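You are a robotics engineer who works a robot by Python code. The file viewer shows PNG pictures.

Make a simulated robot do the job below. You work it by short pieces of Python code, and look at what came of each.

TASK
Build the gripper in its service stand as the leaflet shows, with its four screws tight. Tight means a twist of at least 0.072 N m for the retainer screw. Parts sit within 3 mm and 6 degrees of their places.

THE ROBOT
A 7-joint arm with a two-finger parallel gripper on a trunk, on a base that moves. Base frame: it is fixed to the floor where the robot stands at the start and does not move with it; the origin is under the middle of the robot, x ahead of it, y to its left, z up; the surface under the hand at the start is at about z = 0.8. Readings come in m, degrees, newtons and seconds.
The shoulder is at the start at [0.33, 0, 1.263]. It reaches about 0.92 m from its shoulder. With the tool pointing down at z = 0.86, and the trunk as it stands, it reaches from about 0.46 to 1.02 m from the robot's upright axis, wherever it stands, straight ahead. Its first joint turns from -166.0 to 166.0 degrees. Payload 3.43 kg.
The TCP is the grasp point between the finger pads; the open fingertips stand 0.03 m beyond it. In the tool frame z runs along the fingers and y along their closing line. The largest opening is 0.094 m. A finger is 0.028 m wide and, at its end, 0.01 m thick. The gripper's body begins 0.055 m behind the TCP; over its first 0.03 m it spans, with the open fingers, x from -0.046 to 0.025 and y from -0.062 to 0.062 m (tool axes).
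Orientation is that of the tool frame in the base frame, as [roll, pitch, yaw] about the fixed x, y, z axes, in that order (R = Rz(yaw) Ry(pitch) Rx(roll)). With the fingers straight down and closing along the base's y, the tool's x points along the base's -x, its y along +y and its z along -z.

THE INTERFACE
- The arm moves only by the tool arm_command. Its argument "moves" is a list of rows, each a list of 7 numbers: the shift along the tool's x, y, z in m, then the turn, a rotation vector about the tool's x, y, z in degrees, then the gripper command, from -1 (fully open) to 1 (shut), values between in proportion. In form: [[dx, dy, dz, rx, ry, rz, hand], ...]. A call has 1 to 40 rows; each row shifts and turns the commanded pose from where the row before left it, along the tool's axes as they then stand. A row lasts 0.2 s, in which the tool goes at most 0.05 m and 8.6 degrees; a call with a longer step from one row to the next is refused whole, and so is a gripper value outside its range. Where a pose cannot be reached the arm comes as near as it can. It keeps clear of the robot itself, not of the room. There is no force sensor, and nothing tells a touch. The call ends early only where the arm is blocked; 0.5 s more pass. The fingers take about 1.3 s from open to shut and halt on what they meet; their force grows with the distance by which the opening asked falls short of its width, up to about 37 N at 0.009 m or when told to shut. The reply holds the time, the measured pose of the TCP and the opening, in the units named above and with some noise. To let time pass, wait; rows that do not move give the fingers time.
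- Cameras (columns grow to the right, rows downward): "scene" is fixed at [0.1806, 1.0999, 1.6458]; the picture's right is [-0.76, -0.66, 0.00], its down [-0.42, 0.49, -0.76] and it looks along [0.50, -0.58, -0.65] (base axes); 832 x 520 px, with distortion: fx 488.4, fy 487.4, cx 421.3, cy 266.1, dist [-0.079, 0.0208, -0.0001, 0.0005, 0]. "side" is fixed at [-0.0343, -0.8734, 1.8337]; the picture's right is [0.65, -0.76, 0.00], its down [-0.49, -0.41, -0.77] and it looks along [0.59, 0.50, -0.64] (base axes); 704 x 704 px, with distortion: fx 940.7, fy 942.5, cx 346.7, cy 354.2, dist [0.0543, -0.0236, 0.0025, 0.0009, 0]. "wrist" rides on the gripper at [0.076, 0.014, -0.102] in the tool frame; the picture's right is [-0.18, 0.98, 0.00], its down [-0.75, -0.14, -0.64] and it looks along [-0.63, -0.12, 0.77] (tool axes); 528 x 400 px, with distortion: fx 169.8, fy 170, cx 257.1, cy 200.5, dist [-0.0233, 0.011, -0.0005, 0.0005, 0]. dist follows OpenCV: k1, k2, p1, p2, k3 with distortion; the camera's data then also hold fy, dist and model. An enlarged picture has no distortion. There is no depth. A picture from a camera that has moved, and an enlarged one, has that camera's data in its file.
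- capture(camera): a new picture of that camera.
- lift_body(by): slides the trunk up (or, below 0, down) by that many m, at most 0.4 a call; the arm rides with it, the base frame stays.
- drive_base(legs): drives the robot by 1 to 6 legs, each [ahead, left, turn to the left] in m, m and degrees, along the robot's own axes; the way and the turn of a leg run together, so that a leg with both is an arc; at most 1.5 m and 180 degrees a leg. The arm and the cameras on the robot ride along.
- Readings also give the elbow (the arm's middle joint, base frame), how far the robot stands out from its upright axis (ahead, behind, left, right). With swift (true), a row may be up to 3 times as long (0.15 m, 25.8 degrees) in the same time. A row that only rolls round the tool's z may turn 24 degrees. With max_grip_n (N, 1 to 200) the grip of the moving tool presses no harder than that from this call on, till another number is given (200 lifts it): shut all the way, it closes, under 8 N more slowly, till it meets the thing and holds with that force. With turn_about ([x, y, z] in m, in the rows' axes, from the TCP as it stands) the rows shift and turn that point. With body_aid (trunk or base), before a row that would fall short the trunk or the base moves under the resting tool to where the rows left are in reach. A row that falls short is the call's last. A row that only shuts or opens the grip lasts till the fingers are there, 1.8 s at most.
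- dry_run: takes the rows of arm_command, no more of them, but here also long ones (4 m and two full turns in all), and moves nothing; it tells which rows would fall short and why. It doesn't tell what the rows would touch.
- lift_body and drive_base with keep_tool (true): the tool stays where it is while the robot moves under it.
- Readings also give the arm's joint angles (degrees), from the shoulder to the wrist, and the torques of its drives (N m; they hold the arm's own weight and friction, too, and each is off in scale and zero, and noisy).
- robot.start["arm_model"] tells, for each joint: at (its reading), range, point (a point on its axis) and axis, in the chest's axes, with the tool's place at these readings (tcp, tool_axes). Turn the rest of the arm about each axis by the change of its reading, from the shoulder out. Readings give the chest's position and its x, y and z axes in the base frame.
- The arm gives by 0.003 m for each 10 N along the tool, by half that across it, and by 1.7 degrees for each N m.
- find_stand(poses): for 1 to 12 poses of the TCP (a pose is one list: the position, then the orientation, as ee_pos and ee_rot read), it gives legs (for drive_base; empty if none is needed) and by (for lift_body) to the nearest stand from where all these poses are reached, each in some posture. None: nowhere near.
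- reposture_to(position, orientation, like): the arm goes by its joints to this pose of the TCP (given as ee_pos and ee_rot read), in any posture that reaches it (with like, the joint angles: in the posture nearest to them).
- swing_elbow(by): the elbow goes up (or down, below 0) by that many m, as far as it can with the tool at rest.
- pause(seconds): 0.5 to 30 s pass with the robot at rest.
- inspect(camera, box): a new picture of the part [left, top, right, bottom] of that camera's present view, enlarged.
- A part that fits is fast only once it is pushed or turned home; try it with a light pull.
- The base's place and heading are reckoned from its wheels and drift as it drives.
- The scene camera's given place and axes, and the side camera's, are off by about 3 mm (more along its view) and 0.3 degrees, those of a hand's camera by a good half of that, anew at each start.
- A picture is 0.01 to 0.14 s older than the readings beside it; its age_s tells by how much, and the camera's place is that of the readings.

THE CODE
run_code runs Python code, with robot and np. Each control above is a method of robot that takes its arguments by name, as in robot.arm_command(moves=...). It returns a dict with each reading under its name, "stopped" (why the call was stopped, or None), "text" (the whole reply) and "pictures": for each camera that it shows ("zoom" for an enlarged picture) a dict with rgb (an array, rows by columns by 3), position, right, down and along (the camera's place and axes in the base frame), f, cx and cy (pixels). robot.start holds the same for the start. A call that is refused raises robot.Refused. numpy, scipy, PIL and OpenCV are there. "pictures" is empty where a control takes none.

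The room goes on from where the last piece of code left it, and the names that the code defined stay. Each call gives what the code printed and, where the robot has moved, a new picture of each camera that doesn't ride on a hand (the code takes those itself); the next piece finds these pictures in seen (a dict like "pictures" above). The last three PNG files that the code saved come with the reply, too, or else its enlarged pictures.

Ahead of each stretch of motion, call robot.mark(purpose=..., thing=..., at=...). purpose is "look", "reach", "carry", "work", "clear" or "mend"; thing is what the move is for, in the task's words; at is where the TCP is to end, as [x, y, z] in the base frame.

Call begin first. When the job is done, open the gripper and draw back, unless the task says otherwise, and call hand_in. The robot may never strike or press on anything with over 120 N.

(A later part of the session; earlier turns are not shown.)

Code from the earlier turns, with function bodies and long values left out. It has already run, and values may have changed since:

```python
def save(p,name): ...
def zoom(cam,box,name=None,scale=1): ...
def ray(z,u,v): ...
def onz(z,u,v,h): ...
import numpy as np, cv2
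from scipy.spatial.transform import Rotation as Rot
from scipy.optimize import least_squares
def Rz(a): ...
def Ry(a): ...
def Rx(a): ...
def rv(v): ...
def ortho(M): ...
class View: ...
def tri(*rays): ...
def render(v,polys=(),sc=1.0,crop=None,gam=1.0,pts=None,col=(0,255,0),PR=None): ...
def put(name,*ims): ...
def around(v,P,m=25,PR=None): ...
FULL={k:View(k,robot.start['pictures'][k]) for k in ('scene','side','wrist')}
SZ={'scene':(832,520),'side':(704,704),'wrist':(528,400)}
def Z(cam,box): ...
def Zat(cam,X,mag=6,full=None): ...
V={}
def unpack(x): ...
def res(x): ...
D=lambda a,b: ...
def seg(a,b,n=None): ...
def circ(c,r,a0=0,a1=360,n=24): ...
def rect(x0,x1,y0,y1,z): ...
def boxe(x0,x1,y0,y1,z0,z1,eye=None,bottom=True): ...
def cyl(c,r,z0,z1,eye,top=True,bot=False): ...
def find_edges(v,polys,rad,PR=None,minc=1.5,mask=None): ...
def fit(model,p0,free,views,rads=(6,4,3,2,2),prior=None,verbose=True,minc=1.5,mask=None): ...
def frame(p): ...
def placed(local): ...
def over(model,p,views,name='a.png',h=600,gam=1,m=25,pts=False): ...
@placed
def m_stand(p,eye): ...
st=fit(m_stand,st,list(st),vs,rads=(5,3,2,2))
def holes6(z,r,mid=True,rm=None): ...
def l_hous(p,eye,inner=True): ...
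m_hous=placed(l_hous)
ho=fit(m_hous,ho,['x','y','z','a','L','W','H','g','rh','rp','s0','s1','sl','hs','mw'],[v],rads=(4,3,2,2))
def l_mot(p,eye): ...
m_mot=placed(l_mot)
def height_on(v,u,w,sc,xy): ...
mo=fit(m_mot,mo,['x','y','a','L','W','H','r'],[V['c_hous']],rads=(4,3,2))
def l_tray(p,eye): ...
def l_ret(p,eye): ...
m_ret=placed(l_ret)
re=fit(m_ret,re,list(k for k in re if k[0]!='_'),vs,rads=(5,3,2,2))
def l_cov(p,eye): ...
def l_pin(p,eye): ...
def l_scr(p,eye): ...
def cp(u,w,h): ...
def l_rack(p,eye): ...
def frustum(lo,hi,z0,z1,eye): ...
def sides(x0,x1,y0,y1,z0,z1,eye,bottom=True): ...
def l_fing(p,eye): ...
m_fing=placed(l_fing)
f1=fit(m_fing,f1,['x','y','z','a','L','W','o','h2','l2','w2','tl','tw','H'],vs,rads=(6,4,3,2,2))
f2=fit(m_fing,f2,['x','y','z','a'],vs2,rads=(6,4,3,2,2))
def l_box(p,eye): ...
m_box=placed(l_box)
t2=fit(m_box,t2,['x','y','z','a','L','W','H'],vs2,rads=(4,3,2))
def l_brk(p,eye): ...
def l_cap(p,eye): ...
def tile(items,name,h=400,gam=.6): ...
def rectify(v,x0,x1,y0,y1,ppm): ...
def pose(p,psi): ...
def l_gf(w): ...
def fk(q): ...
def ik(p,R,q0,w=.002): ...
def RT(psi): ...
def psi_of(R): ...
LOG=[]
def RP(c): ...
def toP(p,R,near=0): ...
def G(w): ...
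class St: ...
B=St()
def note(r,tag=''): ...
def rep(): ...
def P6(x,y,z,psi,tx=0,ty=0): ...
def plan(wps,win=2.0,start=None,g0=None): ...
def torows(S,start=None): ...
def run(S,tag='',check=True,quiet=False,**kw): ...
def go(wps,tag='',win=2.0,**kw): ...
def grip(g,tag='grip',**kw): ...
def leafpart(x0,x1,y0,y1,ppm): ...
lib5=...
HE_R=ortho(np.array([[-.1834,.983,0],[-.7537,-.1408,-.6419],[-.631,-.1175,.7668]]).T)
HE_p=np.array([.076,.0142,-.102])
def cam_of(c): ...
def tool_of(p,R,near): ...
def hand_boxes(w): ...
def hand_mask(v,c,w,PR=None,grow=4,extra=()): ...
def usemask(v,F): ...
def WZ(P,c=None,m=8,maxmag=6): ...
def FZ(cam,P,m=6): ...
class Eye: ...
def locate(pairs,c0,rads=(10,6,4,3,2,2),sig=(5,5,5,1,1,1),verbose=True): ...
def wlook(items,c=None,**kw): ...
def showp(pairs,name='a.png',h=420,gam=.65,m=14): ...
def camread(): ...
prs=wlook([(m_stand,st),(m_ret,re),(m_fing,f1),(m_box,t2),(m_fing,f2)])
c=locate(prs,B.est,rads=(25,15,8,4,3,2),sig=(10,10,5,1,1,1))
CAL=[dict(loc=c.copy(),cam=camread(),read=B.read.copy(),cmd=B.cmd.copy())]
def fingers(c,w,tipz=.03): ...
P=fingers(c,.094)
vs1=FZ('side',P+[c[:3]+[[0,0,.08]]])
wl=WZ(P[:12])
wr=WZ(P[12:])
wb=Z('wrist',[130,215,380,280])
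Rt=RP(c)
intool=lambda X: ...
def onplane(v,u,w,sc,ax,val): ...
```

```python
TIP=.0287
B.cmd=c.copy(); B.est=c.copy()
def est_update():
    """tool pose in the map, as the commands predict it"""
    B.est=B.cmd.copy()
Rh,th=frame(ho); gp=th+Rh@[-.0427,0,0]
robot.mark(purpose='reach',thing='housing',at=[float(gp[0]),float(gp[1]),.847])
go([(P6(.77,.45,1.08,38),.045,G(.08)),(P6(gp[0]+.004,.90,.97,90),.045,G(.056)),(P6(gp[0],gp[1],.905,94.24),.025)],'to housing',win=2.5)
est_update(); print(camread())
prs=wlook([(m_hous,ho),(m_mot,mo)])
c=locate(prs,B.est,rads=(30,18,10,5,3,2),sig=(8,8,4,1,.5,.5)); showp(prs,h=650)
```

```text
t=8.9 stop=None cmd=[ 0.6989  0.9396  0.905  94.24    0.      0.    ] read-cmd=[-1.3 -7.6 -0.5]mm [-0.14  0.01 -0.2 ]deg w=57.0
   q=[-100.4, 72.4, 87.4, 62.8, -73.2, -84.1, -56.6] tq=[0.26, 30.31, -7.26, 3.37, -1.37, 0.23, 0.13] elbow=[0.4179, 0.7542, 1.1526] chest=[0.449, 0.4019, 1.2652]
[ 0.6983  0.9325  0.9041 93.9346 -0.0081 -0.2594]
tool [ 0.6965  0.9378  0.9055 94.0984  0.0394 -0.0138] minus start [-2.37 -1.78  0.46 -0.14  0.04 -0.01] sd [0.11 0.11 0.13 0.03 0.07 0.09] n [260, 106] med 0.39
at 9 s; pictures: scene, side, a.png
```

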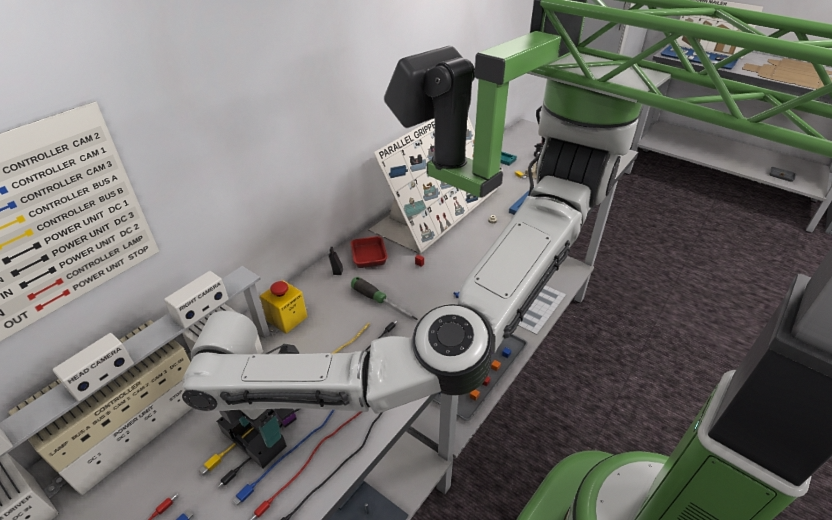

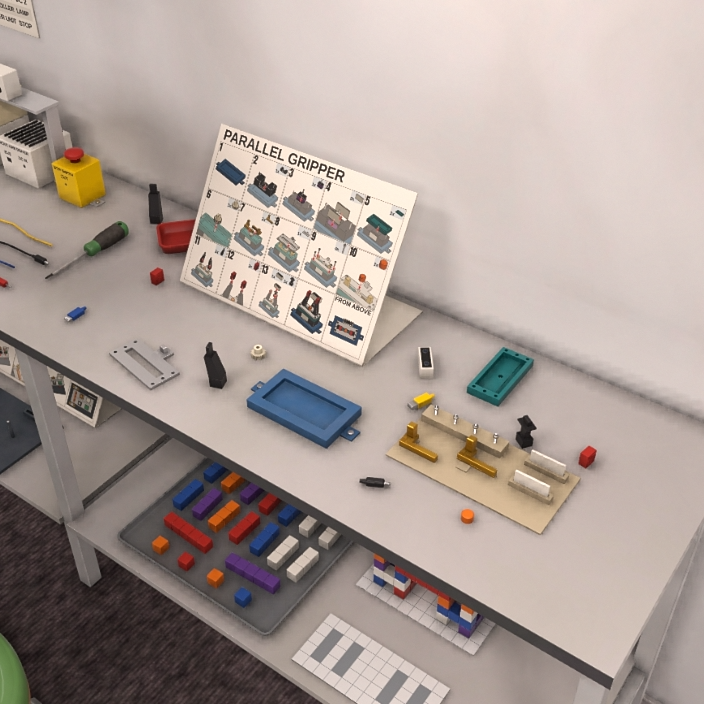

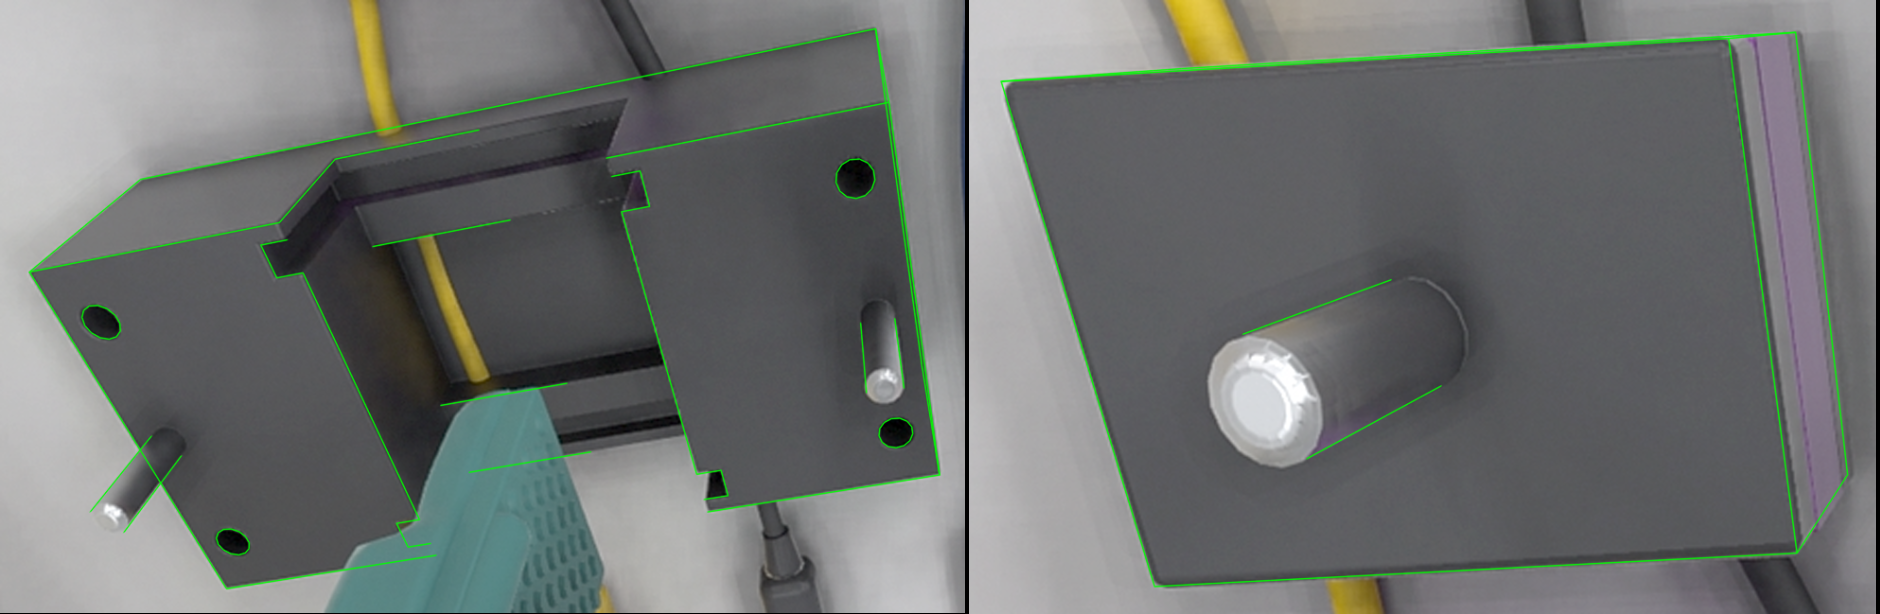

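```python
CAL.append(dict(loc=c.copy(),cam=camread(),read=B.read.copy(),cmd=B.cmd.copy()))
V['w_hous']=prs[0][0]; V['w_mot']=prs[1][0]
ho2=fit(m_hous,ho,['x','y','z','a','L','W','H','g','rh','rp','s0','s1','sl','hs','mw'],[V['w_hous'],V['c_hous']],rads=(3,2,2),mask=usemask)
mo2=fit(m_mot,mo,['x','y','a','L','W','H','r'],[V['w_mot'],V['c_hous']],rads=(4,3,2),mask=usemask)
def adopt(c):
    B.cmd=c.copy(); B.cmd[4:]=np.where(np.abs(c[4:]-B.est[4:])<.35,B.est[4:],c[4:]); B.est=B.cmd.copy()
adopt(c); ho=ho2; mo=mo2
Rh,th=frame(ho); gp=th+Rh@[-.0427,0,0]
go([(P6(gp[0],gp[1],.885,ho['a']+90),.02),(P6(gp[0],gp[1],.8485,ho['a']+90),.02)],'down housing',quiet=True)
grip(1.)
est_update()
prs=wlook([(m_mot,mo)]); c=locate(prs,B.est,rads=(12,6,4,2),sig=(3,3,3,.5,.2,.2))
v=WZ(m_hous(ho,Eye(cam_of(c)[0])),c); put('a.png',render(v,m_hous(ho,v),2,gam=.6))
```

```text
x=741.52(0.03) y=942.69(0.02) z=803.32(0.15) a=4.26(0.02) L=123.79(0.09) W=57.95(0.05) H=37.79(0.16) g=47.24(0.14) rh=2.67(0.03) rp=2.46(0.03) s0=21.46(0.09) s1=26.59(0.08) sl=55.08(0.16) hs=11.22(0.23) mw=29.61(0.18) | n [260, 287] med 0.24
x=737.56(0.04) y=872.16(0.02) a=-3.84(0.06) L=45.61(0.08) W=27.83(0.04) H=32.54(0.13) r=3.00(0.02) | n [110, 110] med 0.21
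t=11.5 stop=None cmd=[ 0.6989  0.9395  0.8485 94.2596  0.      0.    ] read-cmd=[ 0.1 -4.6 -0.9]mm [ 0.34 -0.09 -0.11]deg w=38.0
   q=[-98.1, 68.6, 89.5, 56.5, -71.8, -78.6, -54.4] tq=[0.19, 29.84, -5.51, 3.23, -1.17, 0.09, -0.01] elbow=[0.4375, 0.7494, 1.1252] chest=[0.4482, 0.4012, 1.2627]
tool [ 0.6997  0.9397  0.8507 94.4485 -0.1516  2.2826] minus start [ 0.79  0.16  2.15  0.19 -0.15  2.28] sd [0.16 0.09 0.22 0.13 0.1  0.13] n [83] med 0.31
at 12 s; pictures: scene, side, a.png
```

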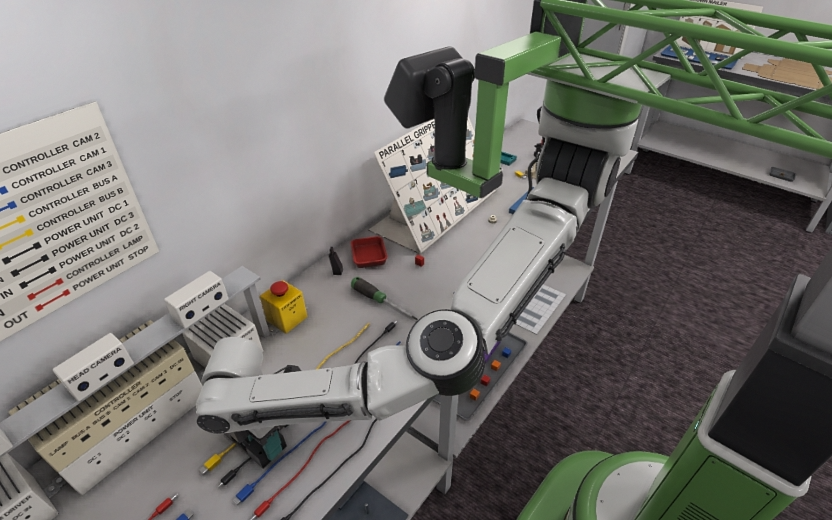

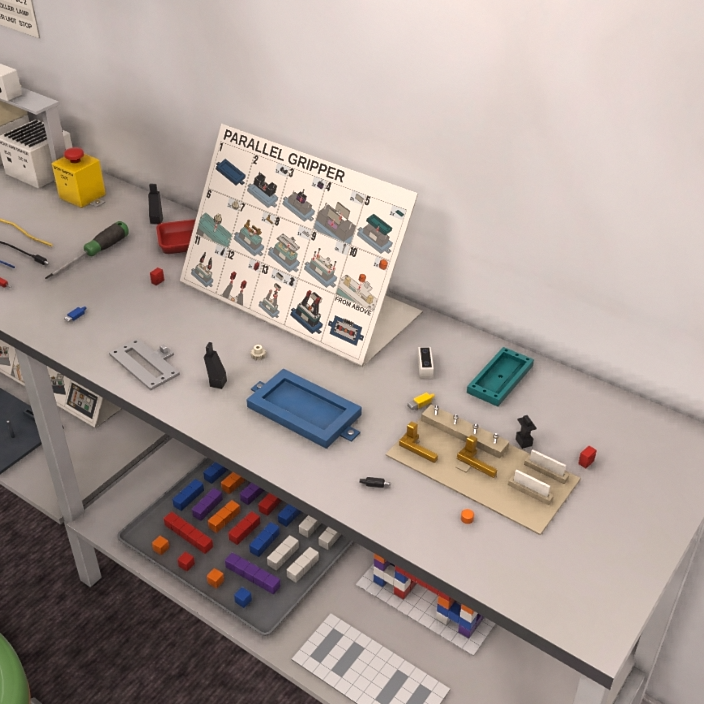

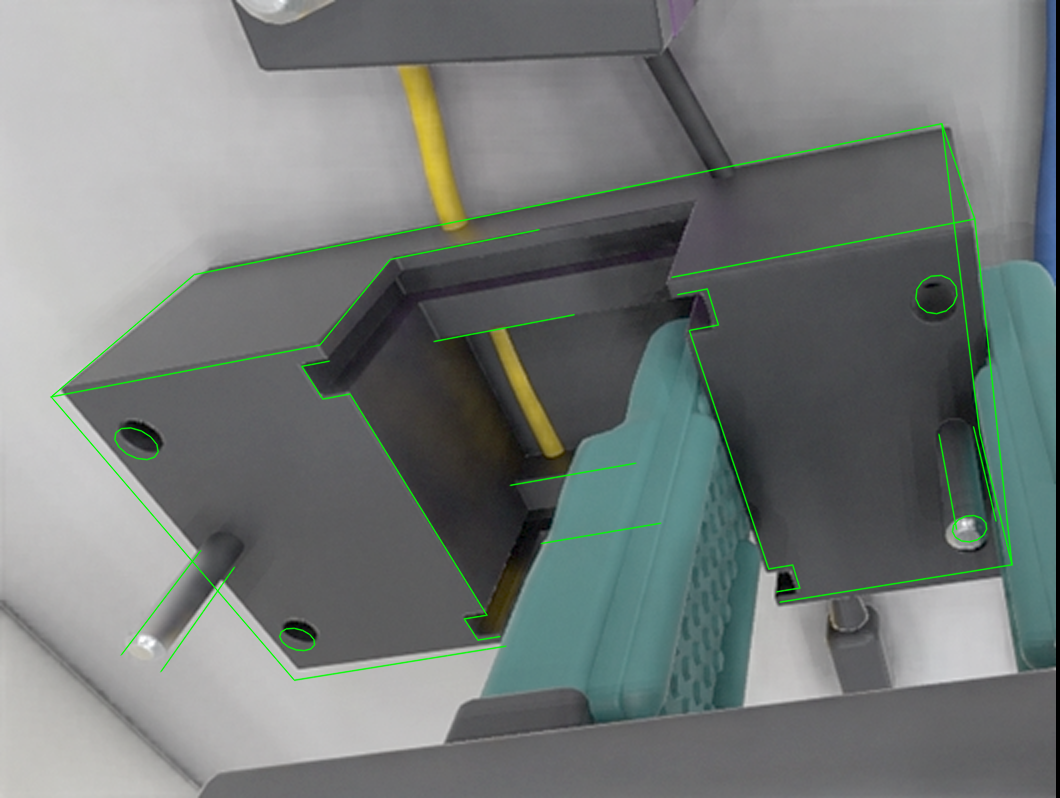

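```python
lib6=r'''
def irls(r,n_edge,x0,fs):
    x=x0
    for it in range(4):
        e=r(x)[:n_edge]; w=np.ones(len(r(x))); w[:n_edge]=1/np.sqrt(1+(e/fs)**2)
        s=least_squares(lambda y:r(y)*w,x,max_nfev=6); x=s.x
    return s,np.median(np.abs(r(x)[:n_edge]))
def locate(pairs,c0,rads=(10,6,4,3,2,2),sig=(5,5,5,.5,.1,.1),verbose=True,wt=.35):
    c=c0.copy(); U=np.array([1e-3]*3+[1]*3); sig=np.array(sig,float)
    for rad in rads:
        PR=cam_of(c); Ps=[]; E=[]
        for v,m,p in pairs:
            v.pose=PR; P=m(p,v); Ps.append(np.vstack(P)); E.append(find_edges(v,P,rad,mask=usemask))
        def r(x):
            PR=cam_of(c+x*U)
            return np.concatenate([wt*((v.proj(P[i],PR=PR)-F)*N).sum(1)*np.minimum(1,g/8)**.5 for (v,_,_),P,(i,F,N,g) in zip(pairs,Ps,E)]+[(c+x*U-c0)/U/sig])
        s,med=irls(r,sum(len(e[0]) for e in E),np.zeros(6),wt*max(.6,rad/3)); c=c+s.x*U
    for v,_,_ in pairs: v.pose=cam_of(c)
    sd=np.sqrt(np.diag(np.linalg.inv(s.jac.T@s.jac)))
    if verbose: print('tool',c.round(4),'minus start',((c-c0)/U).round(2),'sd',sd.round(2),'n',[len(e[0]) for e in E],'med %.2f'%(med/wt))
    return c
PK=['x','y','z','a','ax','ay']
def pfit(model,p0,views,rads=(8,5,3,2,2),sig=(5,5,5,2,2,2),verbose=True,wt=.35,minc=1.5):
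    """pose of a part, with a prior round p0"""
    p=dict(p0); p.setdefault('ax',0); p.setdefault('ay',0); U=np.array([1e-3]*3+[1]*3); c0=np.array([p[k] for k in PK],float); c=c0.copy(); sig=np.array(sig,float)
    mk=lambda c:{**p,**dict(zip(PK,c))}
    for rad in rads:
        E=[];Ls=[]; R,t=frame(mk(c))
        for v in views:
            P=model(mk(c),v); E.append(find_edges(v,P,rad*(1.5 if v.cam=='wrist' and rad>3 else 1),mask=usemask,minc=minc)); Ls.append((np.vstack(P)-t)@R)
        def r(x):
            R,t=frame(mk(c+x*U))
            return np.concatenate([wt*((v.proj(L[i]@R.T+t)-F)*N).sum(1)*np.minimum(1,g/8)**.5 for v,L,(i,F,N,g) in zip(views,Ls,E)]+[(c+x*U-c0)/U/sig])
        s,med=irls(r,sum(len(e[0]) for e in E),np.zeros(6),wt*max(.6,rad/3)); c=c+s.x*U
    sd=np.sqrt(np.diag(np.linalg.inv(s.jac.T@s.jac)))
    if verbose: print('part',c.round(4),'minus start',((c-c0)/U).round(2),'sd',sd.round(2),'n',[len(e[0]) for e in E],'med %.2f'%(med/wt))
    return mk(c)
def setpose(p,R,t,near=None):
    q=dict(p); a,ay,ax=Rot.from_matrix(R).as_euler('ZYX',degrees=True); n=p['a'] if near is None else near
    q.update(x=t[0],y=t[1],z=t[2],a=(a-n+180)%360-180+n,ay=ay,ax=ax); return q
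def hold(p,c):
    R,t=frame(p); Rt=RP(c); return Rt.T@R, Rt.T@(t-c[:3])
def held(p,H,c,near=None): Rt=RP(c); return setpose(p,Rt@H[0],c[:3]+Rt@H[1],near)
def toolfor(H,R,t,near): Rt=R@H[0].T; return toP(t-Rt@H[1],Rt,near)
def inA(p,A=None):
    Ra,ta=frame(A or ASM); R,t=frame(p); a,ay,ax=Rot.from_matrix(Ra.T@R).as_euler('ZYX',degrees=True)
    return np.r_[Ra.T@(t-ta)*1000,a,ax,ay].round(2)
def atA(u,w,h,a=0,A=None):
    Ra,ta=frame(A or ASM); return Ra@Rz(a), ta+Ra@np.array([u,w,h])/1000
def addmask(v,p,boxes,grow=3):
    R,t=frame(p); m=np.zeros(v.rgb.shape[:2],np.uint8)
    for b in boxes:
        q=v.proj(np.array([[x,y,z] for x in b[:2] for y in b[2:4] for z in b[4:]])@R.T+t); cv2.fillConvexPoly(m,cv2.convexHull(np.clip(q,-2e4,2e4).astype(np.int32)),1)
    m=cv2.dilate(m,np.ones((2*grow+1,2*grow+1),np.uint8))>0; v.m=m if getattr(v,'m',None) is None else (v.m|m)
def dz(c,d): c=c.copy(); c[2]+=d; return c
'''
open('lib6.py','w').write(lib6); exec(lib6)
v=WZ(m_hous(ho,Eye(cam_of(B.est)[0])))
hp=pfit(m_hous,ho,[v],rads=(12,6,4,2,2),sig=(3,3,3,1,1,1))
H=hold(hp,B.est); print(H[1]*1000)
ASM=dict(x=st['x'],y=st['y'],z=st['z']+st['H']-.008,a=st['a'])
H0=hold(ho,B.est)
tgt=toolfor(H0,*atA(0,0,0),4); print(tgt)
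robot.mark(purpose='carry',thing='housing',at=[float(x) for x in tgt[:3]])
c0=B.cmd.copy(); pre=dz(tgt,.016)
go([(dz(c0,.03),.015),(P6(.705,.92,.97,90),.035),(P6(.76,.42,1.0,50),.042),(P6(pre[0],pre[1]+.015,.97,7),.042),(dz(pre,.03),.03),(pre,.014)],'carry housing',win=2.5)
est_update(); print(camread())
```

```text
part [0.7415 0.9423 0.8031 4.289  0.032  0.1486] minus start [-0.05 -0.35 -0.22  0.03  0.03  0.15] sd [0.25 0.24 0.32 0.21 0.27 0.31] n [207] med 0.25
[  0.3442 -42.6252  45.3973]
[ 0.757  -0.0652  0.8582  4.4346  0.      0.    ]
t=19.0 stop=None cmd=[ 0.757  -0.0652  0.8742  4.4346  0.      0.    ] read-cmd=[ 2.3 -3.  -3.6]mm [-0.03  0.3   0.02]deg w=38.0
   q=[18.5, 67.7, 86.8, 66.3, -68.3, -84.2, -89.8] tq=[-0.33, 29.33, -7.19, 5.11, -1.33, 0.6, 0.12] elbow=[0.7608, 0.2584, 1.1228] chest=[0.4488, 0.401, 1.2637]
[ 0.7611 -0.0667  0.8716  4.4218  0.255  -0.0049]
at 19 s; pictures: scene, side, 077_zoom.png
```

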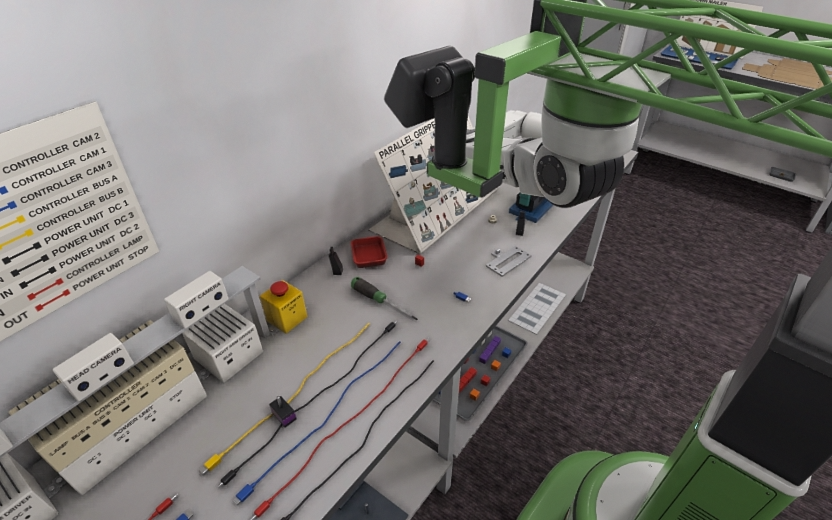

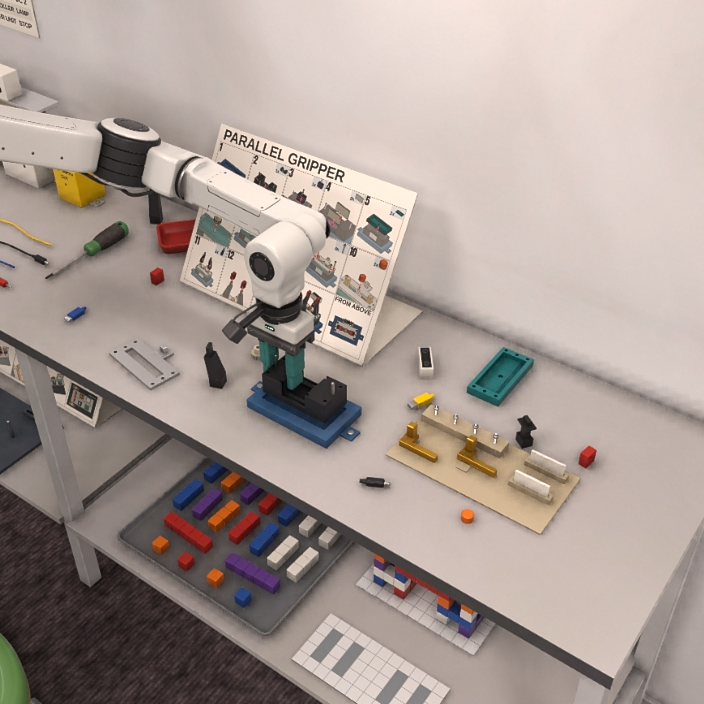

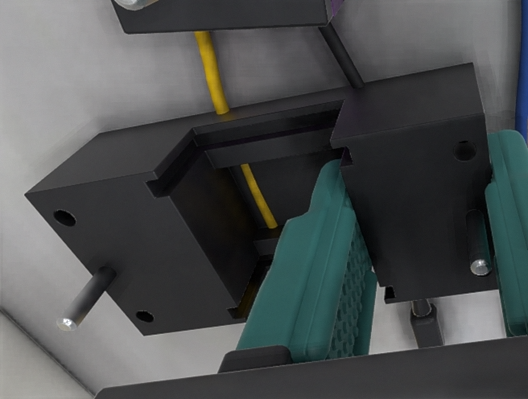

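```python
hb=[(-.062,.062,-.029,.029,0,.038)]
hp=held(ho,H,B.est,near=-85)
prs=wlook([(m_stand,st),(m_ret,re),(m_fing,f1)]); addmask(prs[0][0],hp,hb,10)
c=locate(prs,B.est,rads=(25,15,8,4,3,2),sig=(5,5,5,.5,.3,.3))
CAL.append(dict(loc=c.copy(),cam=camread(),read=B.read.copy(),cmd=B.cmd.copy()))
B.est=c; hp=held(ho,H,c,near=-85)
vw=WZ(m_hous(hp,Eye(cam_of(c)[0]))); vd=FZ('side',m_hous(hp,FULL['side'])); vc=FZ('scene',m_hous(hp,FULL['scene']))
print(inA(hp))
h1=pfit(m_hous,hp,[vw],sig=(2,2,2,1,1,1)); print(inA(h1))
h2=pfit(m_hous,hp,[vd,vc],sig=(2,2,2,1,1,1)); print(inA(h2))
h3=pfit(m_hous,hp,[vw,vd,vc],sig=(2,2,2,1,1,1)); print(inA(h3))
both=lambda p,v:m_hous(p,v)+m_stand(st,v)
tile([(both,h3,prs[0][0]),(both,h3,vd),(both,h3,vc)],'a.png',600)
```

```text
tool [ 0.7629 -0.0621  0.873   4.5283  0.1594  0.0543] minus start [ 5.9   3.13 -1.16  0.09  0.16  0.05] sd [0.13 0.32 0.26 0.05 0.16 0.11] n [58, 32, 130] med 0.30
[-2.87  5.82 14.5   0.12 -0.01  0.31]
part [  0.7659  -0.1045   0.8275 -85.4631  -0.0912   0.3368] minus start [ 0.02 -0.05  0.   -0.02 -0.08  0.02] sd [0.26 0.26 0.33 0.21 0.29 0.31] n [210] med 0.28
[-2.82  5.84 14.51  0.1  -0.09  0.34]
part [  0.7658  -0.1044   0.8274 -85.5161  -0.097    0.465 ] minus start [-0.14  0.05 -0.08 -0.07 -0.09  0.15] sd [0.24 0.32 0.29 0.18 0.23 0.23] n [206, 76] med 0.32
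[-2.93  5.69 14.42  0.05 -0.1   0.46]
part [  0.7658  -0.1045   0.8275 -85.5018  -0.1303   0.3725] minus start [-0.06 -0.01 -0.06 -0.06 -0.12  0.06] sd [0.14 0.13 0.14 0.12 0.19 0.17] n [208, 205, 77] med 0.34
[-2.86  5.76 14.44  0.06 -0.13  0.37]
at 19 s; pictures: a.png
```

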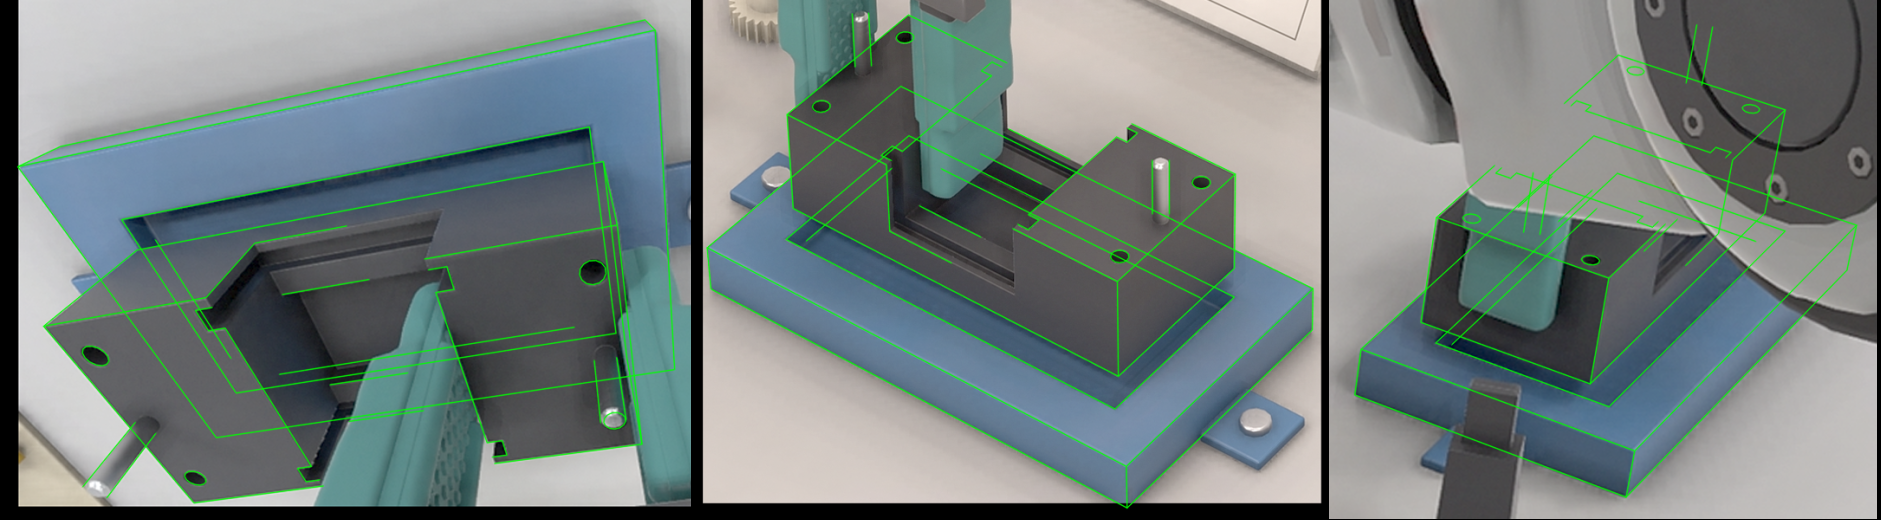

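```python
lib7=r'''
def adopt(c):
    B.cmd[:3]=c[:3]; B.err=c-B.cmd; B.est=c.copy()
def est_update(): B.est=B.cmd+B.err
def aim(T): return np.asarray(T,float)-B.err
def mv(wps,tag='',far=False,**kw):
    """waypoints are poses that the tool is really to take, in the map"""
    if far: B.err=np.zeros(6)
    r=go([(aim(w[0]),*w[1:]) for w in wps],tag,**kw); est_update(); return r
def logcal(c): CAL.append(dict(loc=c.copy(),cam=camread(),read=B.read.copy(),cmd=B.cmd.copy(),q=np.array(B.r['joint angles'])))
'''
open('lib7.py','w').write(lib7); exec(lib7)
B.cmd[3]+=.345; adopt(c); H=hold(h3,c)
T=toolfor(H,*atA(0,0,10.2),4); print(T)
mv([(dz(T,.003),.005),(T,.003)],'align housing',win=1.5)
def check(model,p,H,refs,boxes,sig=(2,2,2,.5,.3,.3),cams=('side','scene'),rads=(12,6,4,3,2),name='a.png',show=None,psig=(1,1,1,.7,.7,.7),h=560):
    hp=held(p,H,B.est)
    prs=wlook(refs)
    for v,_,_ in prs: addmask(v,hp,boxes,8)
    c=locate(prs,B.est,rads=rads,sig=sig); logcal(c); adopt(c); hp=held(p,H,c)
    vs=[WZ(model(hp,Eye(cam_of(c)[0])))]+[FZ(k,model(hp,FULL[k])) for k in cams]
    q=pfit(model,hp,vs,sig=psig,rads=(5,3,2,2)); print('in assembly frame',inA(q))
    B.vs=vs; B.prs=prs
    if name: tile([(show or model,q,v) for v in vs],name,h)
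    return q,hold(q,c)
hp,H=check(m_hous,h3,H,[(m_stand,st),(m_fing,f1)],hb,cams=('side',),show=both)
```

```text
[ 0.7573 -0.0651  0.8685  4.4644 -0.2019 -0.1046]
t=20.1 stop=None cmd=[ 0.7573 -0.0651  0.8685  4.7157 -0.3612 -0.1589] read-cmd=[-2.1 -8.5 -1.3]mm [-0.22  0.15  0.24]deg w=38.0
   q=[18.9, 67.2, 86.7, 66.4, -67.8, -83.6, -90.3] tq=[-0.11, 28.83, -7.4, 4.54, -1.44, 0.61, 0.1] elbow=[0.7605, 0.2546, 1.123] chest=[0.4488, 0.401, 1.2637]
tool [ 0.7576 -0.0658  0.869   4.5411 -0.2538  0.0457] minus start [ 0.29 -0.67  0.52  0.08 -0.05  0.15] sd [0.15 0.35 0.31 0.07 0.22 0.13] n [48, 129] med 0.35
part [  0.7605  -0.1084   0.824  -85.506   -0.1996  -0.1109] minus start [-0.08  0.12  0.25 -0.02 -0.05 -0.07] sd [0.14 0.13 0.15 0.14 0.18 0.19] n [210, 206] med 0.32
in assembly frame [ 0.6   0.1  11.    0.06 -0.2  -0.11]
at 20 s; pictures: scene, side, a.png
```

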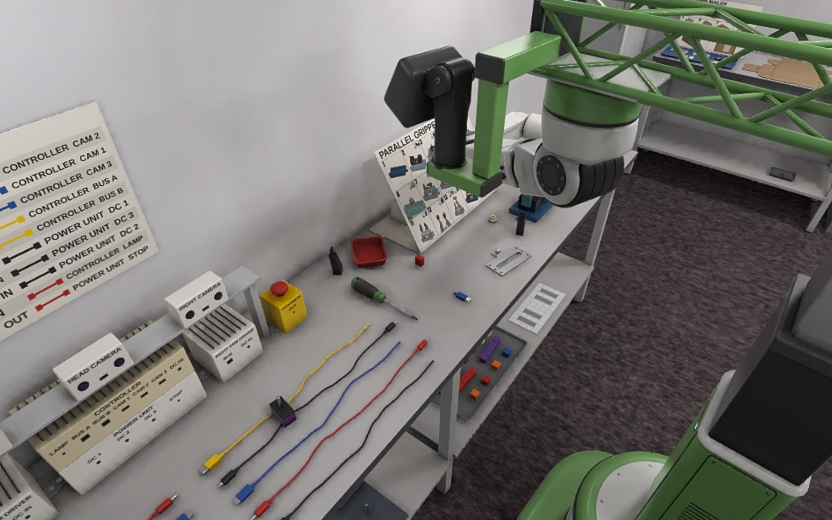

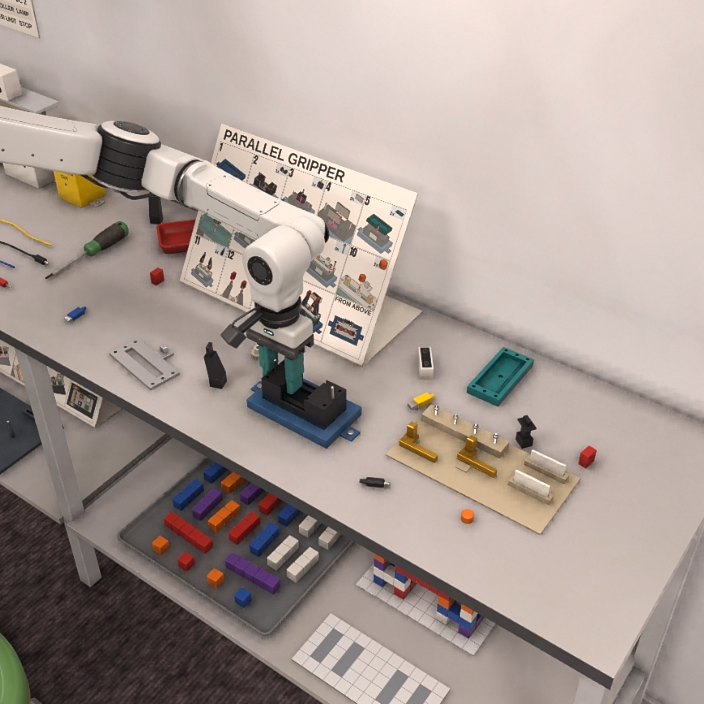

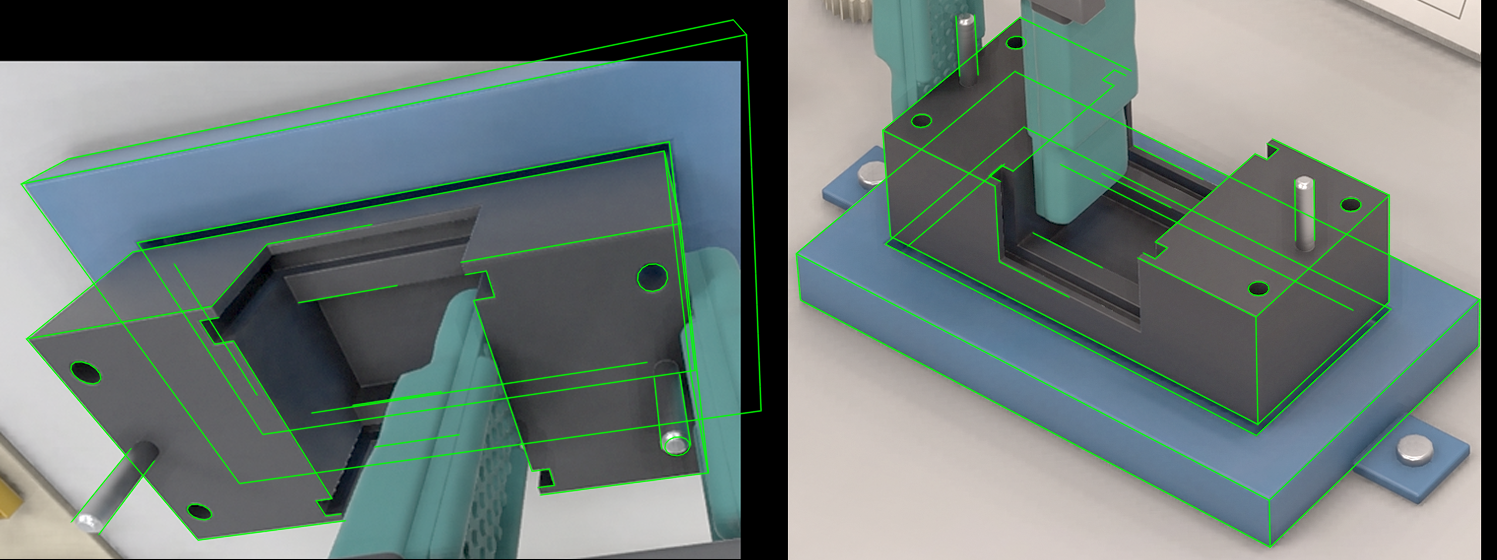

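```python
T=toolfor(H,*atA(0,0,0),4); T[3:]=B.est[3:]*.5+T[3:]*.5
mv([(dz(T,.0095),.002),(dz(T,-.0005),.003)],'seat housing',win=1.5)
hp,H=check(m_hous,hp,H,[(m_stand,st),(m_fing,f1)],hb,cams=('side',),show=both)
```

```text
t=21.5 stop=None cmd=[ 0.7574 -0.0653  0.8576  4.6859 -0.2982 -0.254 ] read-cmd=[-2.  -7.1  7.4]mm [-0.39  0.14  1.04]deg w=38.0
   q=[19.1, 66.7, 86.3, 65.4, -68.1, -83.5, -89.2] tq=[1.1, 19.78, -1.38, 1.91, 0.99, 2.31, 0.04] elbow=[0.7579, 0.2528, 1.1191] chest=[0.4478, 0.4026, 1.2641]
tool [ 0.7577 -0.0645  0.8637  4.3694  0.0839  0.2741] minus start [ 0.37  0.75  6.11 -0.14  0.27  0.32] sd [0.22 0.4  0.86 0.11 0.27 0.17] n [45, 120] med 0.72
part [  0.7603  -0.107    0.8184 -85.6166  -0.623    0.3056] minus start [ 0.02 -0.13 -0.08  0.06 -0.22  0.06] sd [0.17 0.15 0.19 0.16 0.26 0.23] n [208, 99] med 0.42
in assembly frame [-0.78  0.03  5.35 -0.05 -0.62  0.31]
at 21 s; pictures: scene, side, a.png
```

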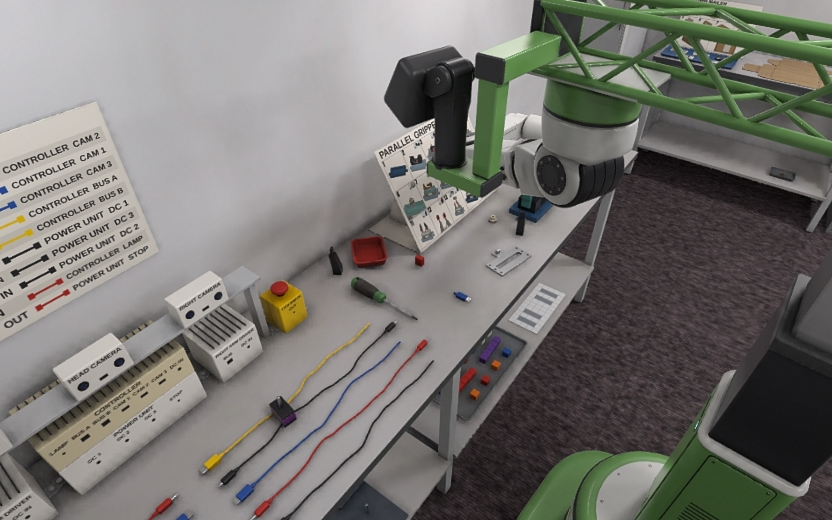

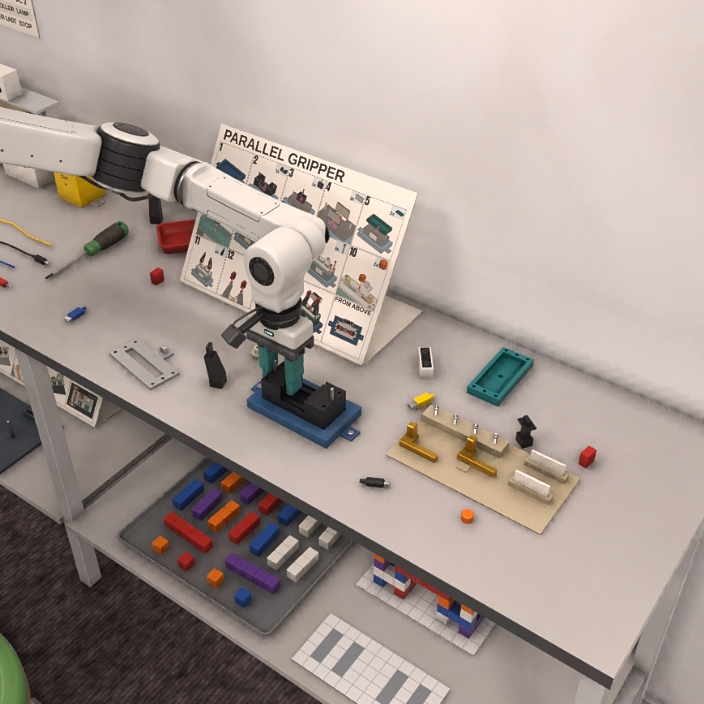

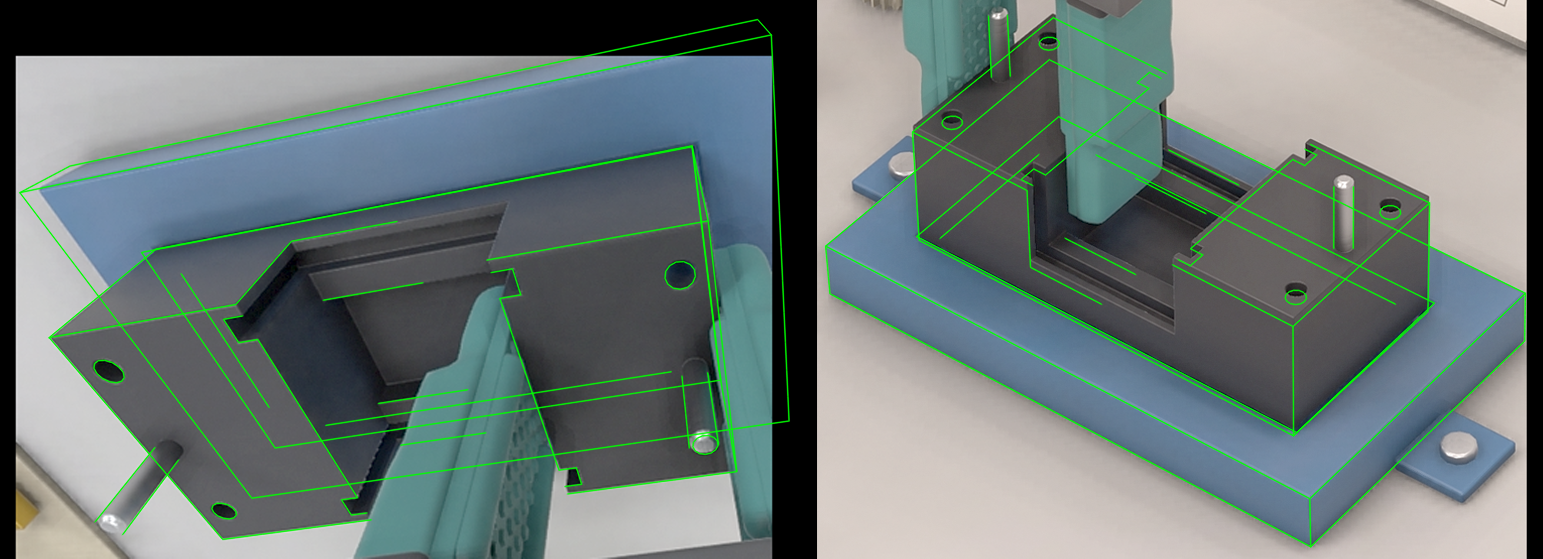

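```python
B.cmd=LOG[-1]['cmd'].copy(); CAL.pop()
c0=B.cmd+P6(0,0,.0088,-.2,.15,.9); B.est=c0
hp0=held(hp,H,c0)
prs=wlook([(m_stand,st),(m_fing,f1)]); addmask(prs[0][0],hp0,hb,8)
c=locate(prs,c0,rads=(15,8,5,3,2),sig=(2,2,2,.5,.5,.5)); B.est=c; hp0=held(hp,H,c)
vw=WZ(m_hous(hp0,Eye(cam_of(c)[0]))); vd=FZ('side',m_hous(hp0,FULL['side'])); vc=FZ('scene',m_hous(hp0,FULL['scene']))
h1=pfit(m_hous,hp0,[vw],sig=(2,2,2,1,1,1)); print(inA(h1))
h2=pfit(m_hous,hp0,[vd,vc],sig=(2,2,2,1,1,1)); print(inA(h2))
h3=pfit(m_hous,hp0,[vw,vd,vc],sig=(2,2,2,1,1,1)); print(inA(h3))
put('a.png',render(vd,[],1.6,crop=(0,100,704,660),gam=.6),render(vc,[],2,crop=around(vc,m_stand(st,vc),40),gam=.6))
put('b.png',render(prs[0][0],[],1.8,gam=.6),render(prs[0][0],both(h3,prs[0][0]),1.8,gam=.6))
```

```text
tool [ 0.7576 -0.0651  0.8663  4.4139 -0.2347  0.7983] minus start [ 0.21  0.18 -0.1  -0.07 -0.09  0.15] sd [0.15 0.39 0.29 0.07 0.24 0.14] n [48, 132] med 0.33
part [  0.7596  -0.1077   0.8213 -85.506   -1.1294   0.0503] minus start [-0.12  0.13  0.14  0.07  0.04  0.02] sd [0.28 0.29 0.36 0.21 0.3  0.33] n [210] med 0.38
[-0.15 -0.67  8.3   0.06 -1.13  0.05]
part [  0.7596  -0.1077   0.8211 -85.6276  -1.1577  -0.0094] minus start [-0.21  0.09 -0.02 -0.06  0.01 -0.04] sd [0.24 0.32 0.29 0.19 0.22 0.23] n [202, 76] med 0.36
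[-0.11 -0.76  8.13 -0.06 -1.16 -0.01]
part [  0.7596  -0.1078   0.8212 -85.6007  -1.1861  -0.0305] minus start [-0.16  0.08 -0.   -0.03 -0.02 -0.06] sd [0.14 0.13 0.14 0.12 0.19 0.17] n [207, 203, 76] med 0.36
[-0.1  -0.72  8.15 -0.04 -1.19 -0.03]
at 21 s; pictures: a.png, b.png
```

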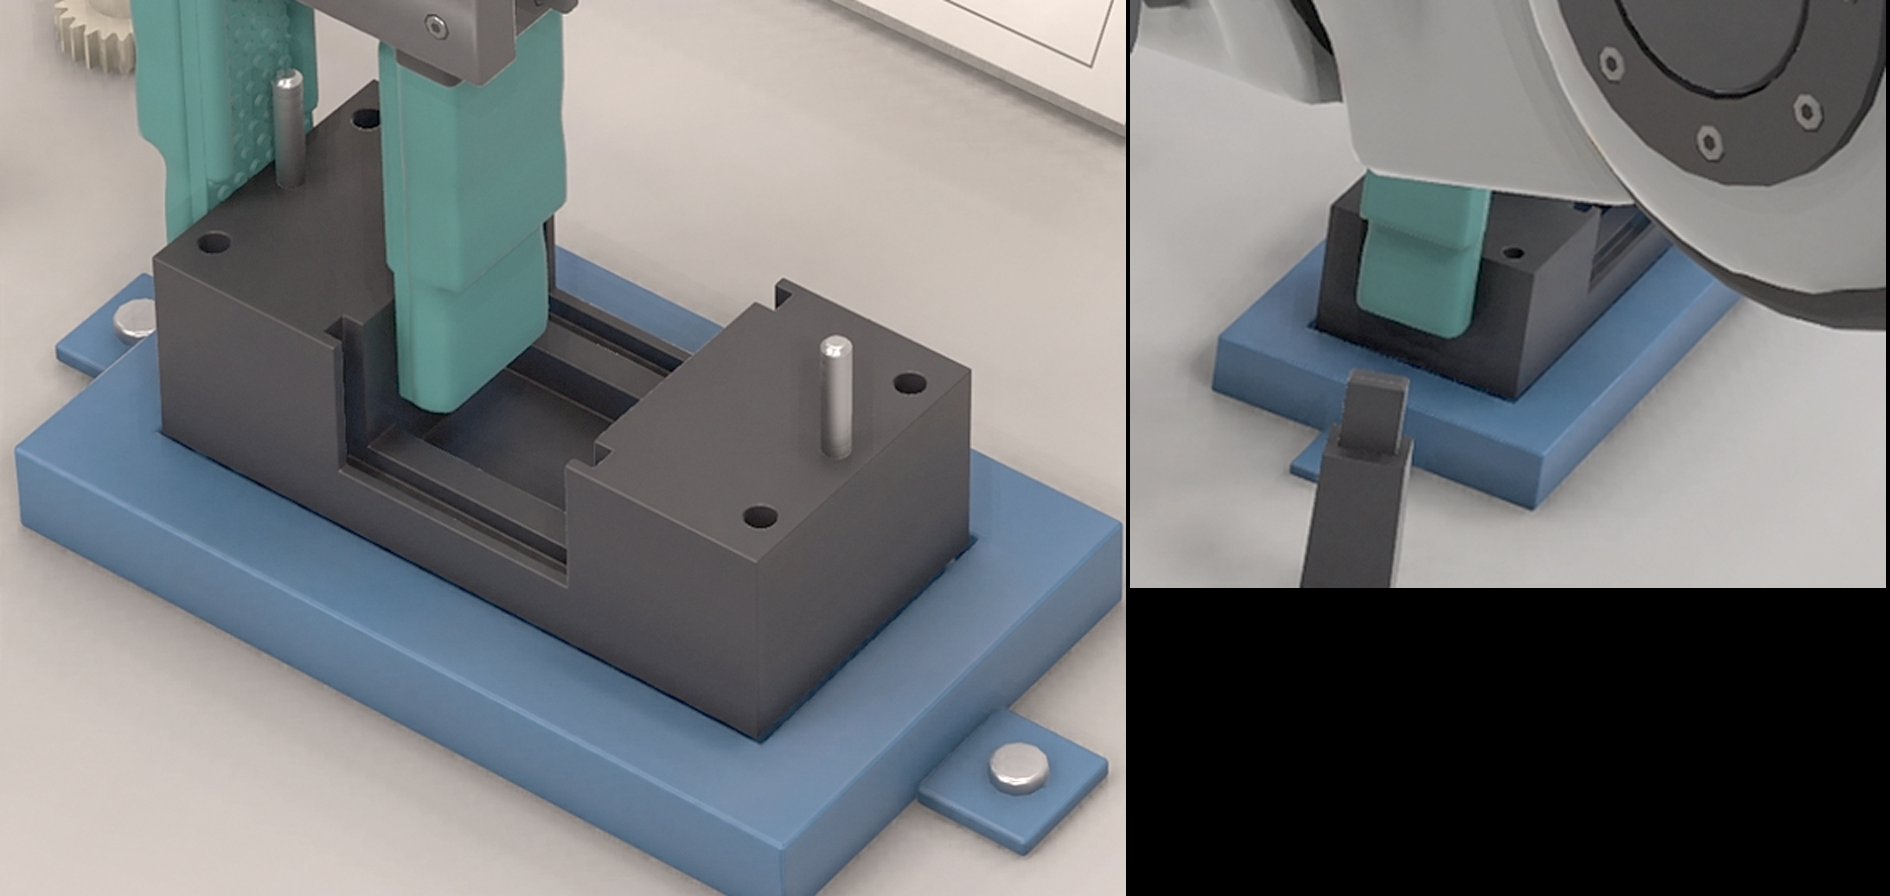

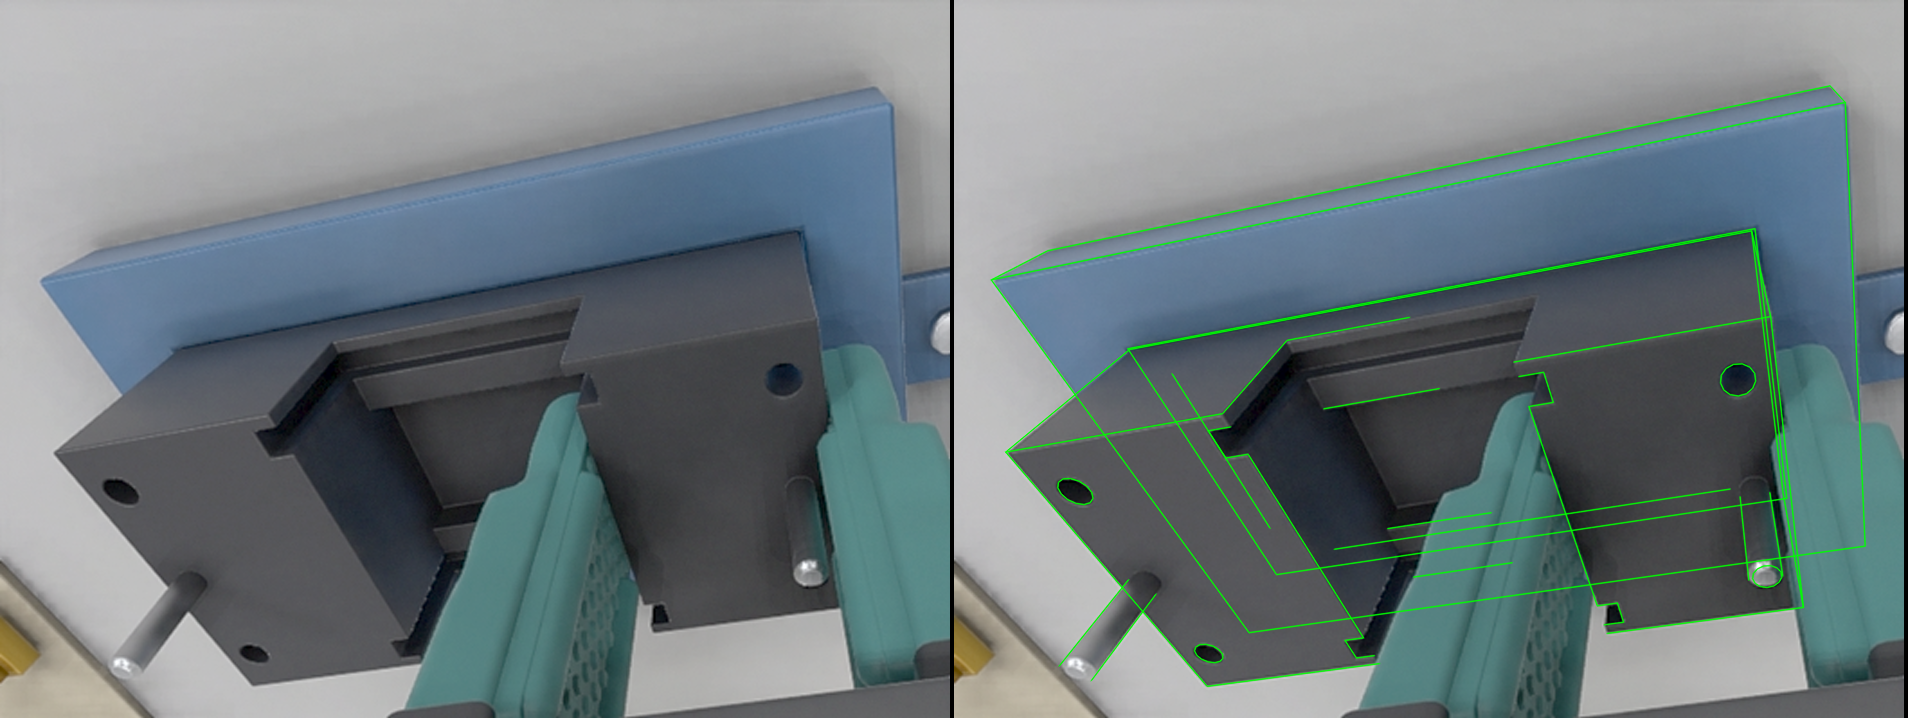

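```python
Ra,ta=frame(ASM); eu=np.r_[Ra[:,0],0,0,0]*1e-3; ew=np.r_[Ra[:,1],0,0,0]*1e-3; ez=P6(0,0,1e-3,0)
robot.mark(purpose='mend',thing='housing',at=[float(x) for x in T[:3]])
c0=B.cmd.copy(); H=hold(h3,c)
go([(c0+7.5*ez,.004),(c0+7.5*ez+1.2*ew,.0008),(c0+5.5*ez+1.0*ew,.002)],'slide housing',win=1)
est_update(); B.est[2]=B.read[2]+.0018
hp,H=check(m_hous,hp,H,[(m_stand,st),(m_fing,f1)],hb,cams=('side','scene'),show=both,rads=(20,12,6,4,2),sig=(2,2,3,.5,.5,.5))
```

```text
t=23.0 stop=None cmd=[ 0.7584 -0.0652  0.8631  4.6859 -0.2982 -0.254 ] read-cmd=[-3.3 -7.5 -1.8]mm [-0.39  0.32 -0.05]deg w=38.0
   q=[19.3, 66.7, 86.6, 65.7, -67.1, -83.5, -89.8] tq=[0.65, 29.1, -8.38, 4.98, -1.39, 1.58, 0.04] elbow=[0.7585, 0.2528, 1.1202] chest=[0.4482, 0.4021, 1.2638]
tool [ 0.7579 -0.0657  0.8634  4.3835 -0.1196 -0.1324] minus start [-0.49 -0.54  0.27  0.01 -0.2  -0.41] sd [0.14 0.37 0.29 0.07 0.24 0.14] n [48, 134] med 0.31
part [  0.7605  -0.1083   0.8183 -85.5845  -0.4948   0.0402] minus start [-0.1  -0.    0.08  0.05 -0.25  0.03] sd [0.14 0.13 0.15 0.13 0.19 0.18] n [205, 192, 78] med 0.41
in assembly frame [ 0.53  0.14  5.24 -0.02 -0.49  0.04]
at 23 s; pictures: scene, side, a.png
```

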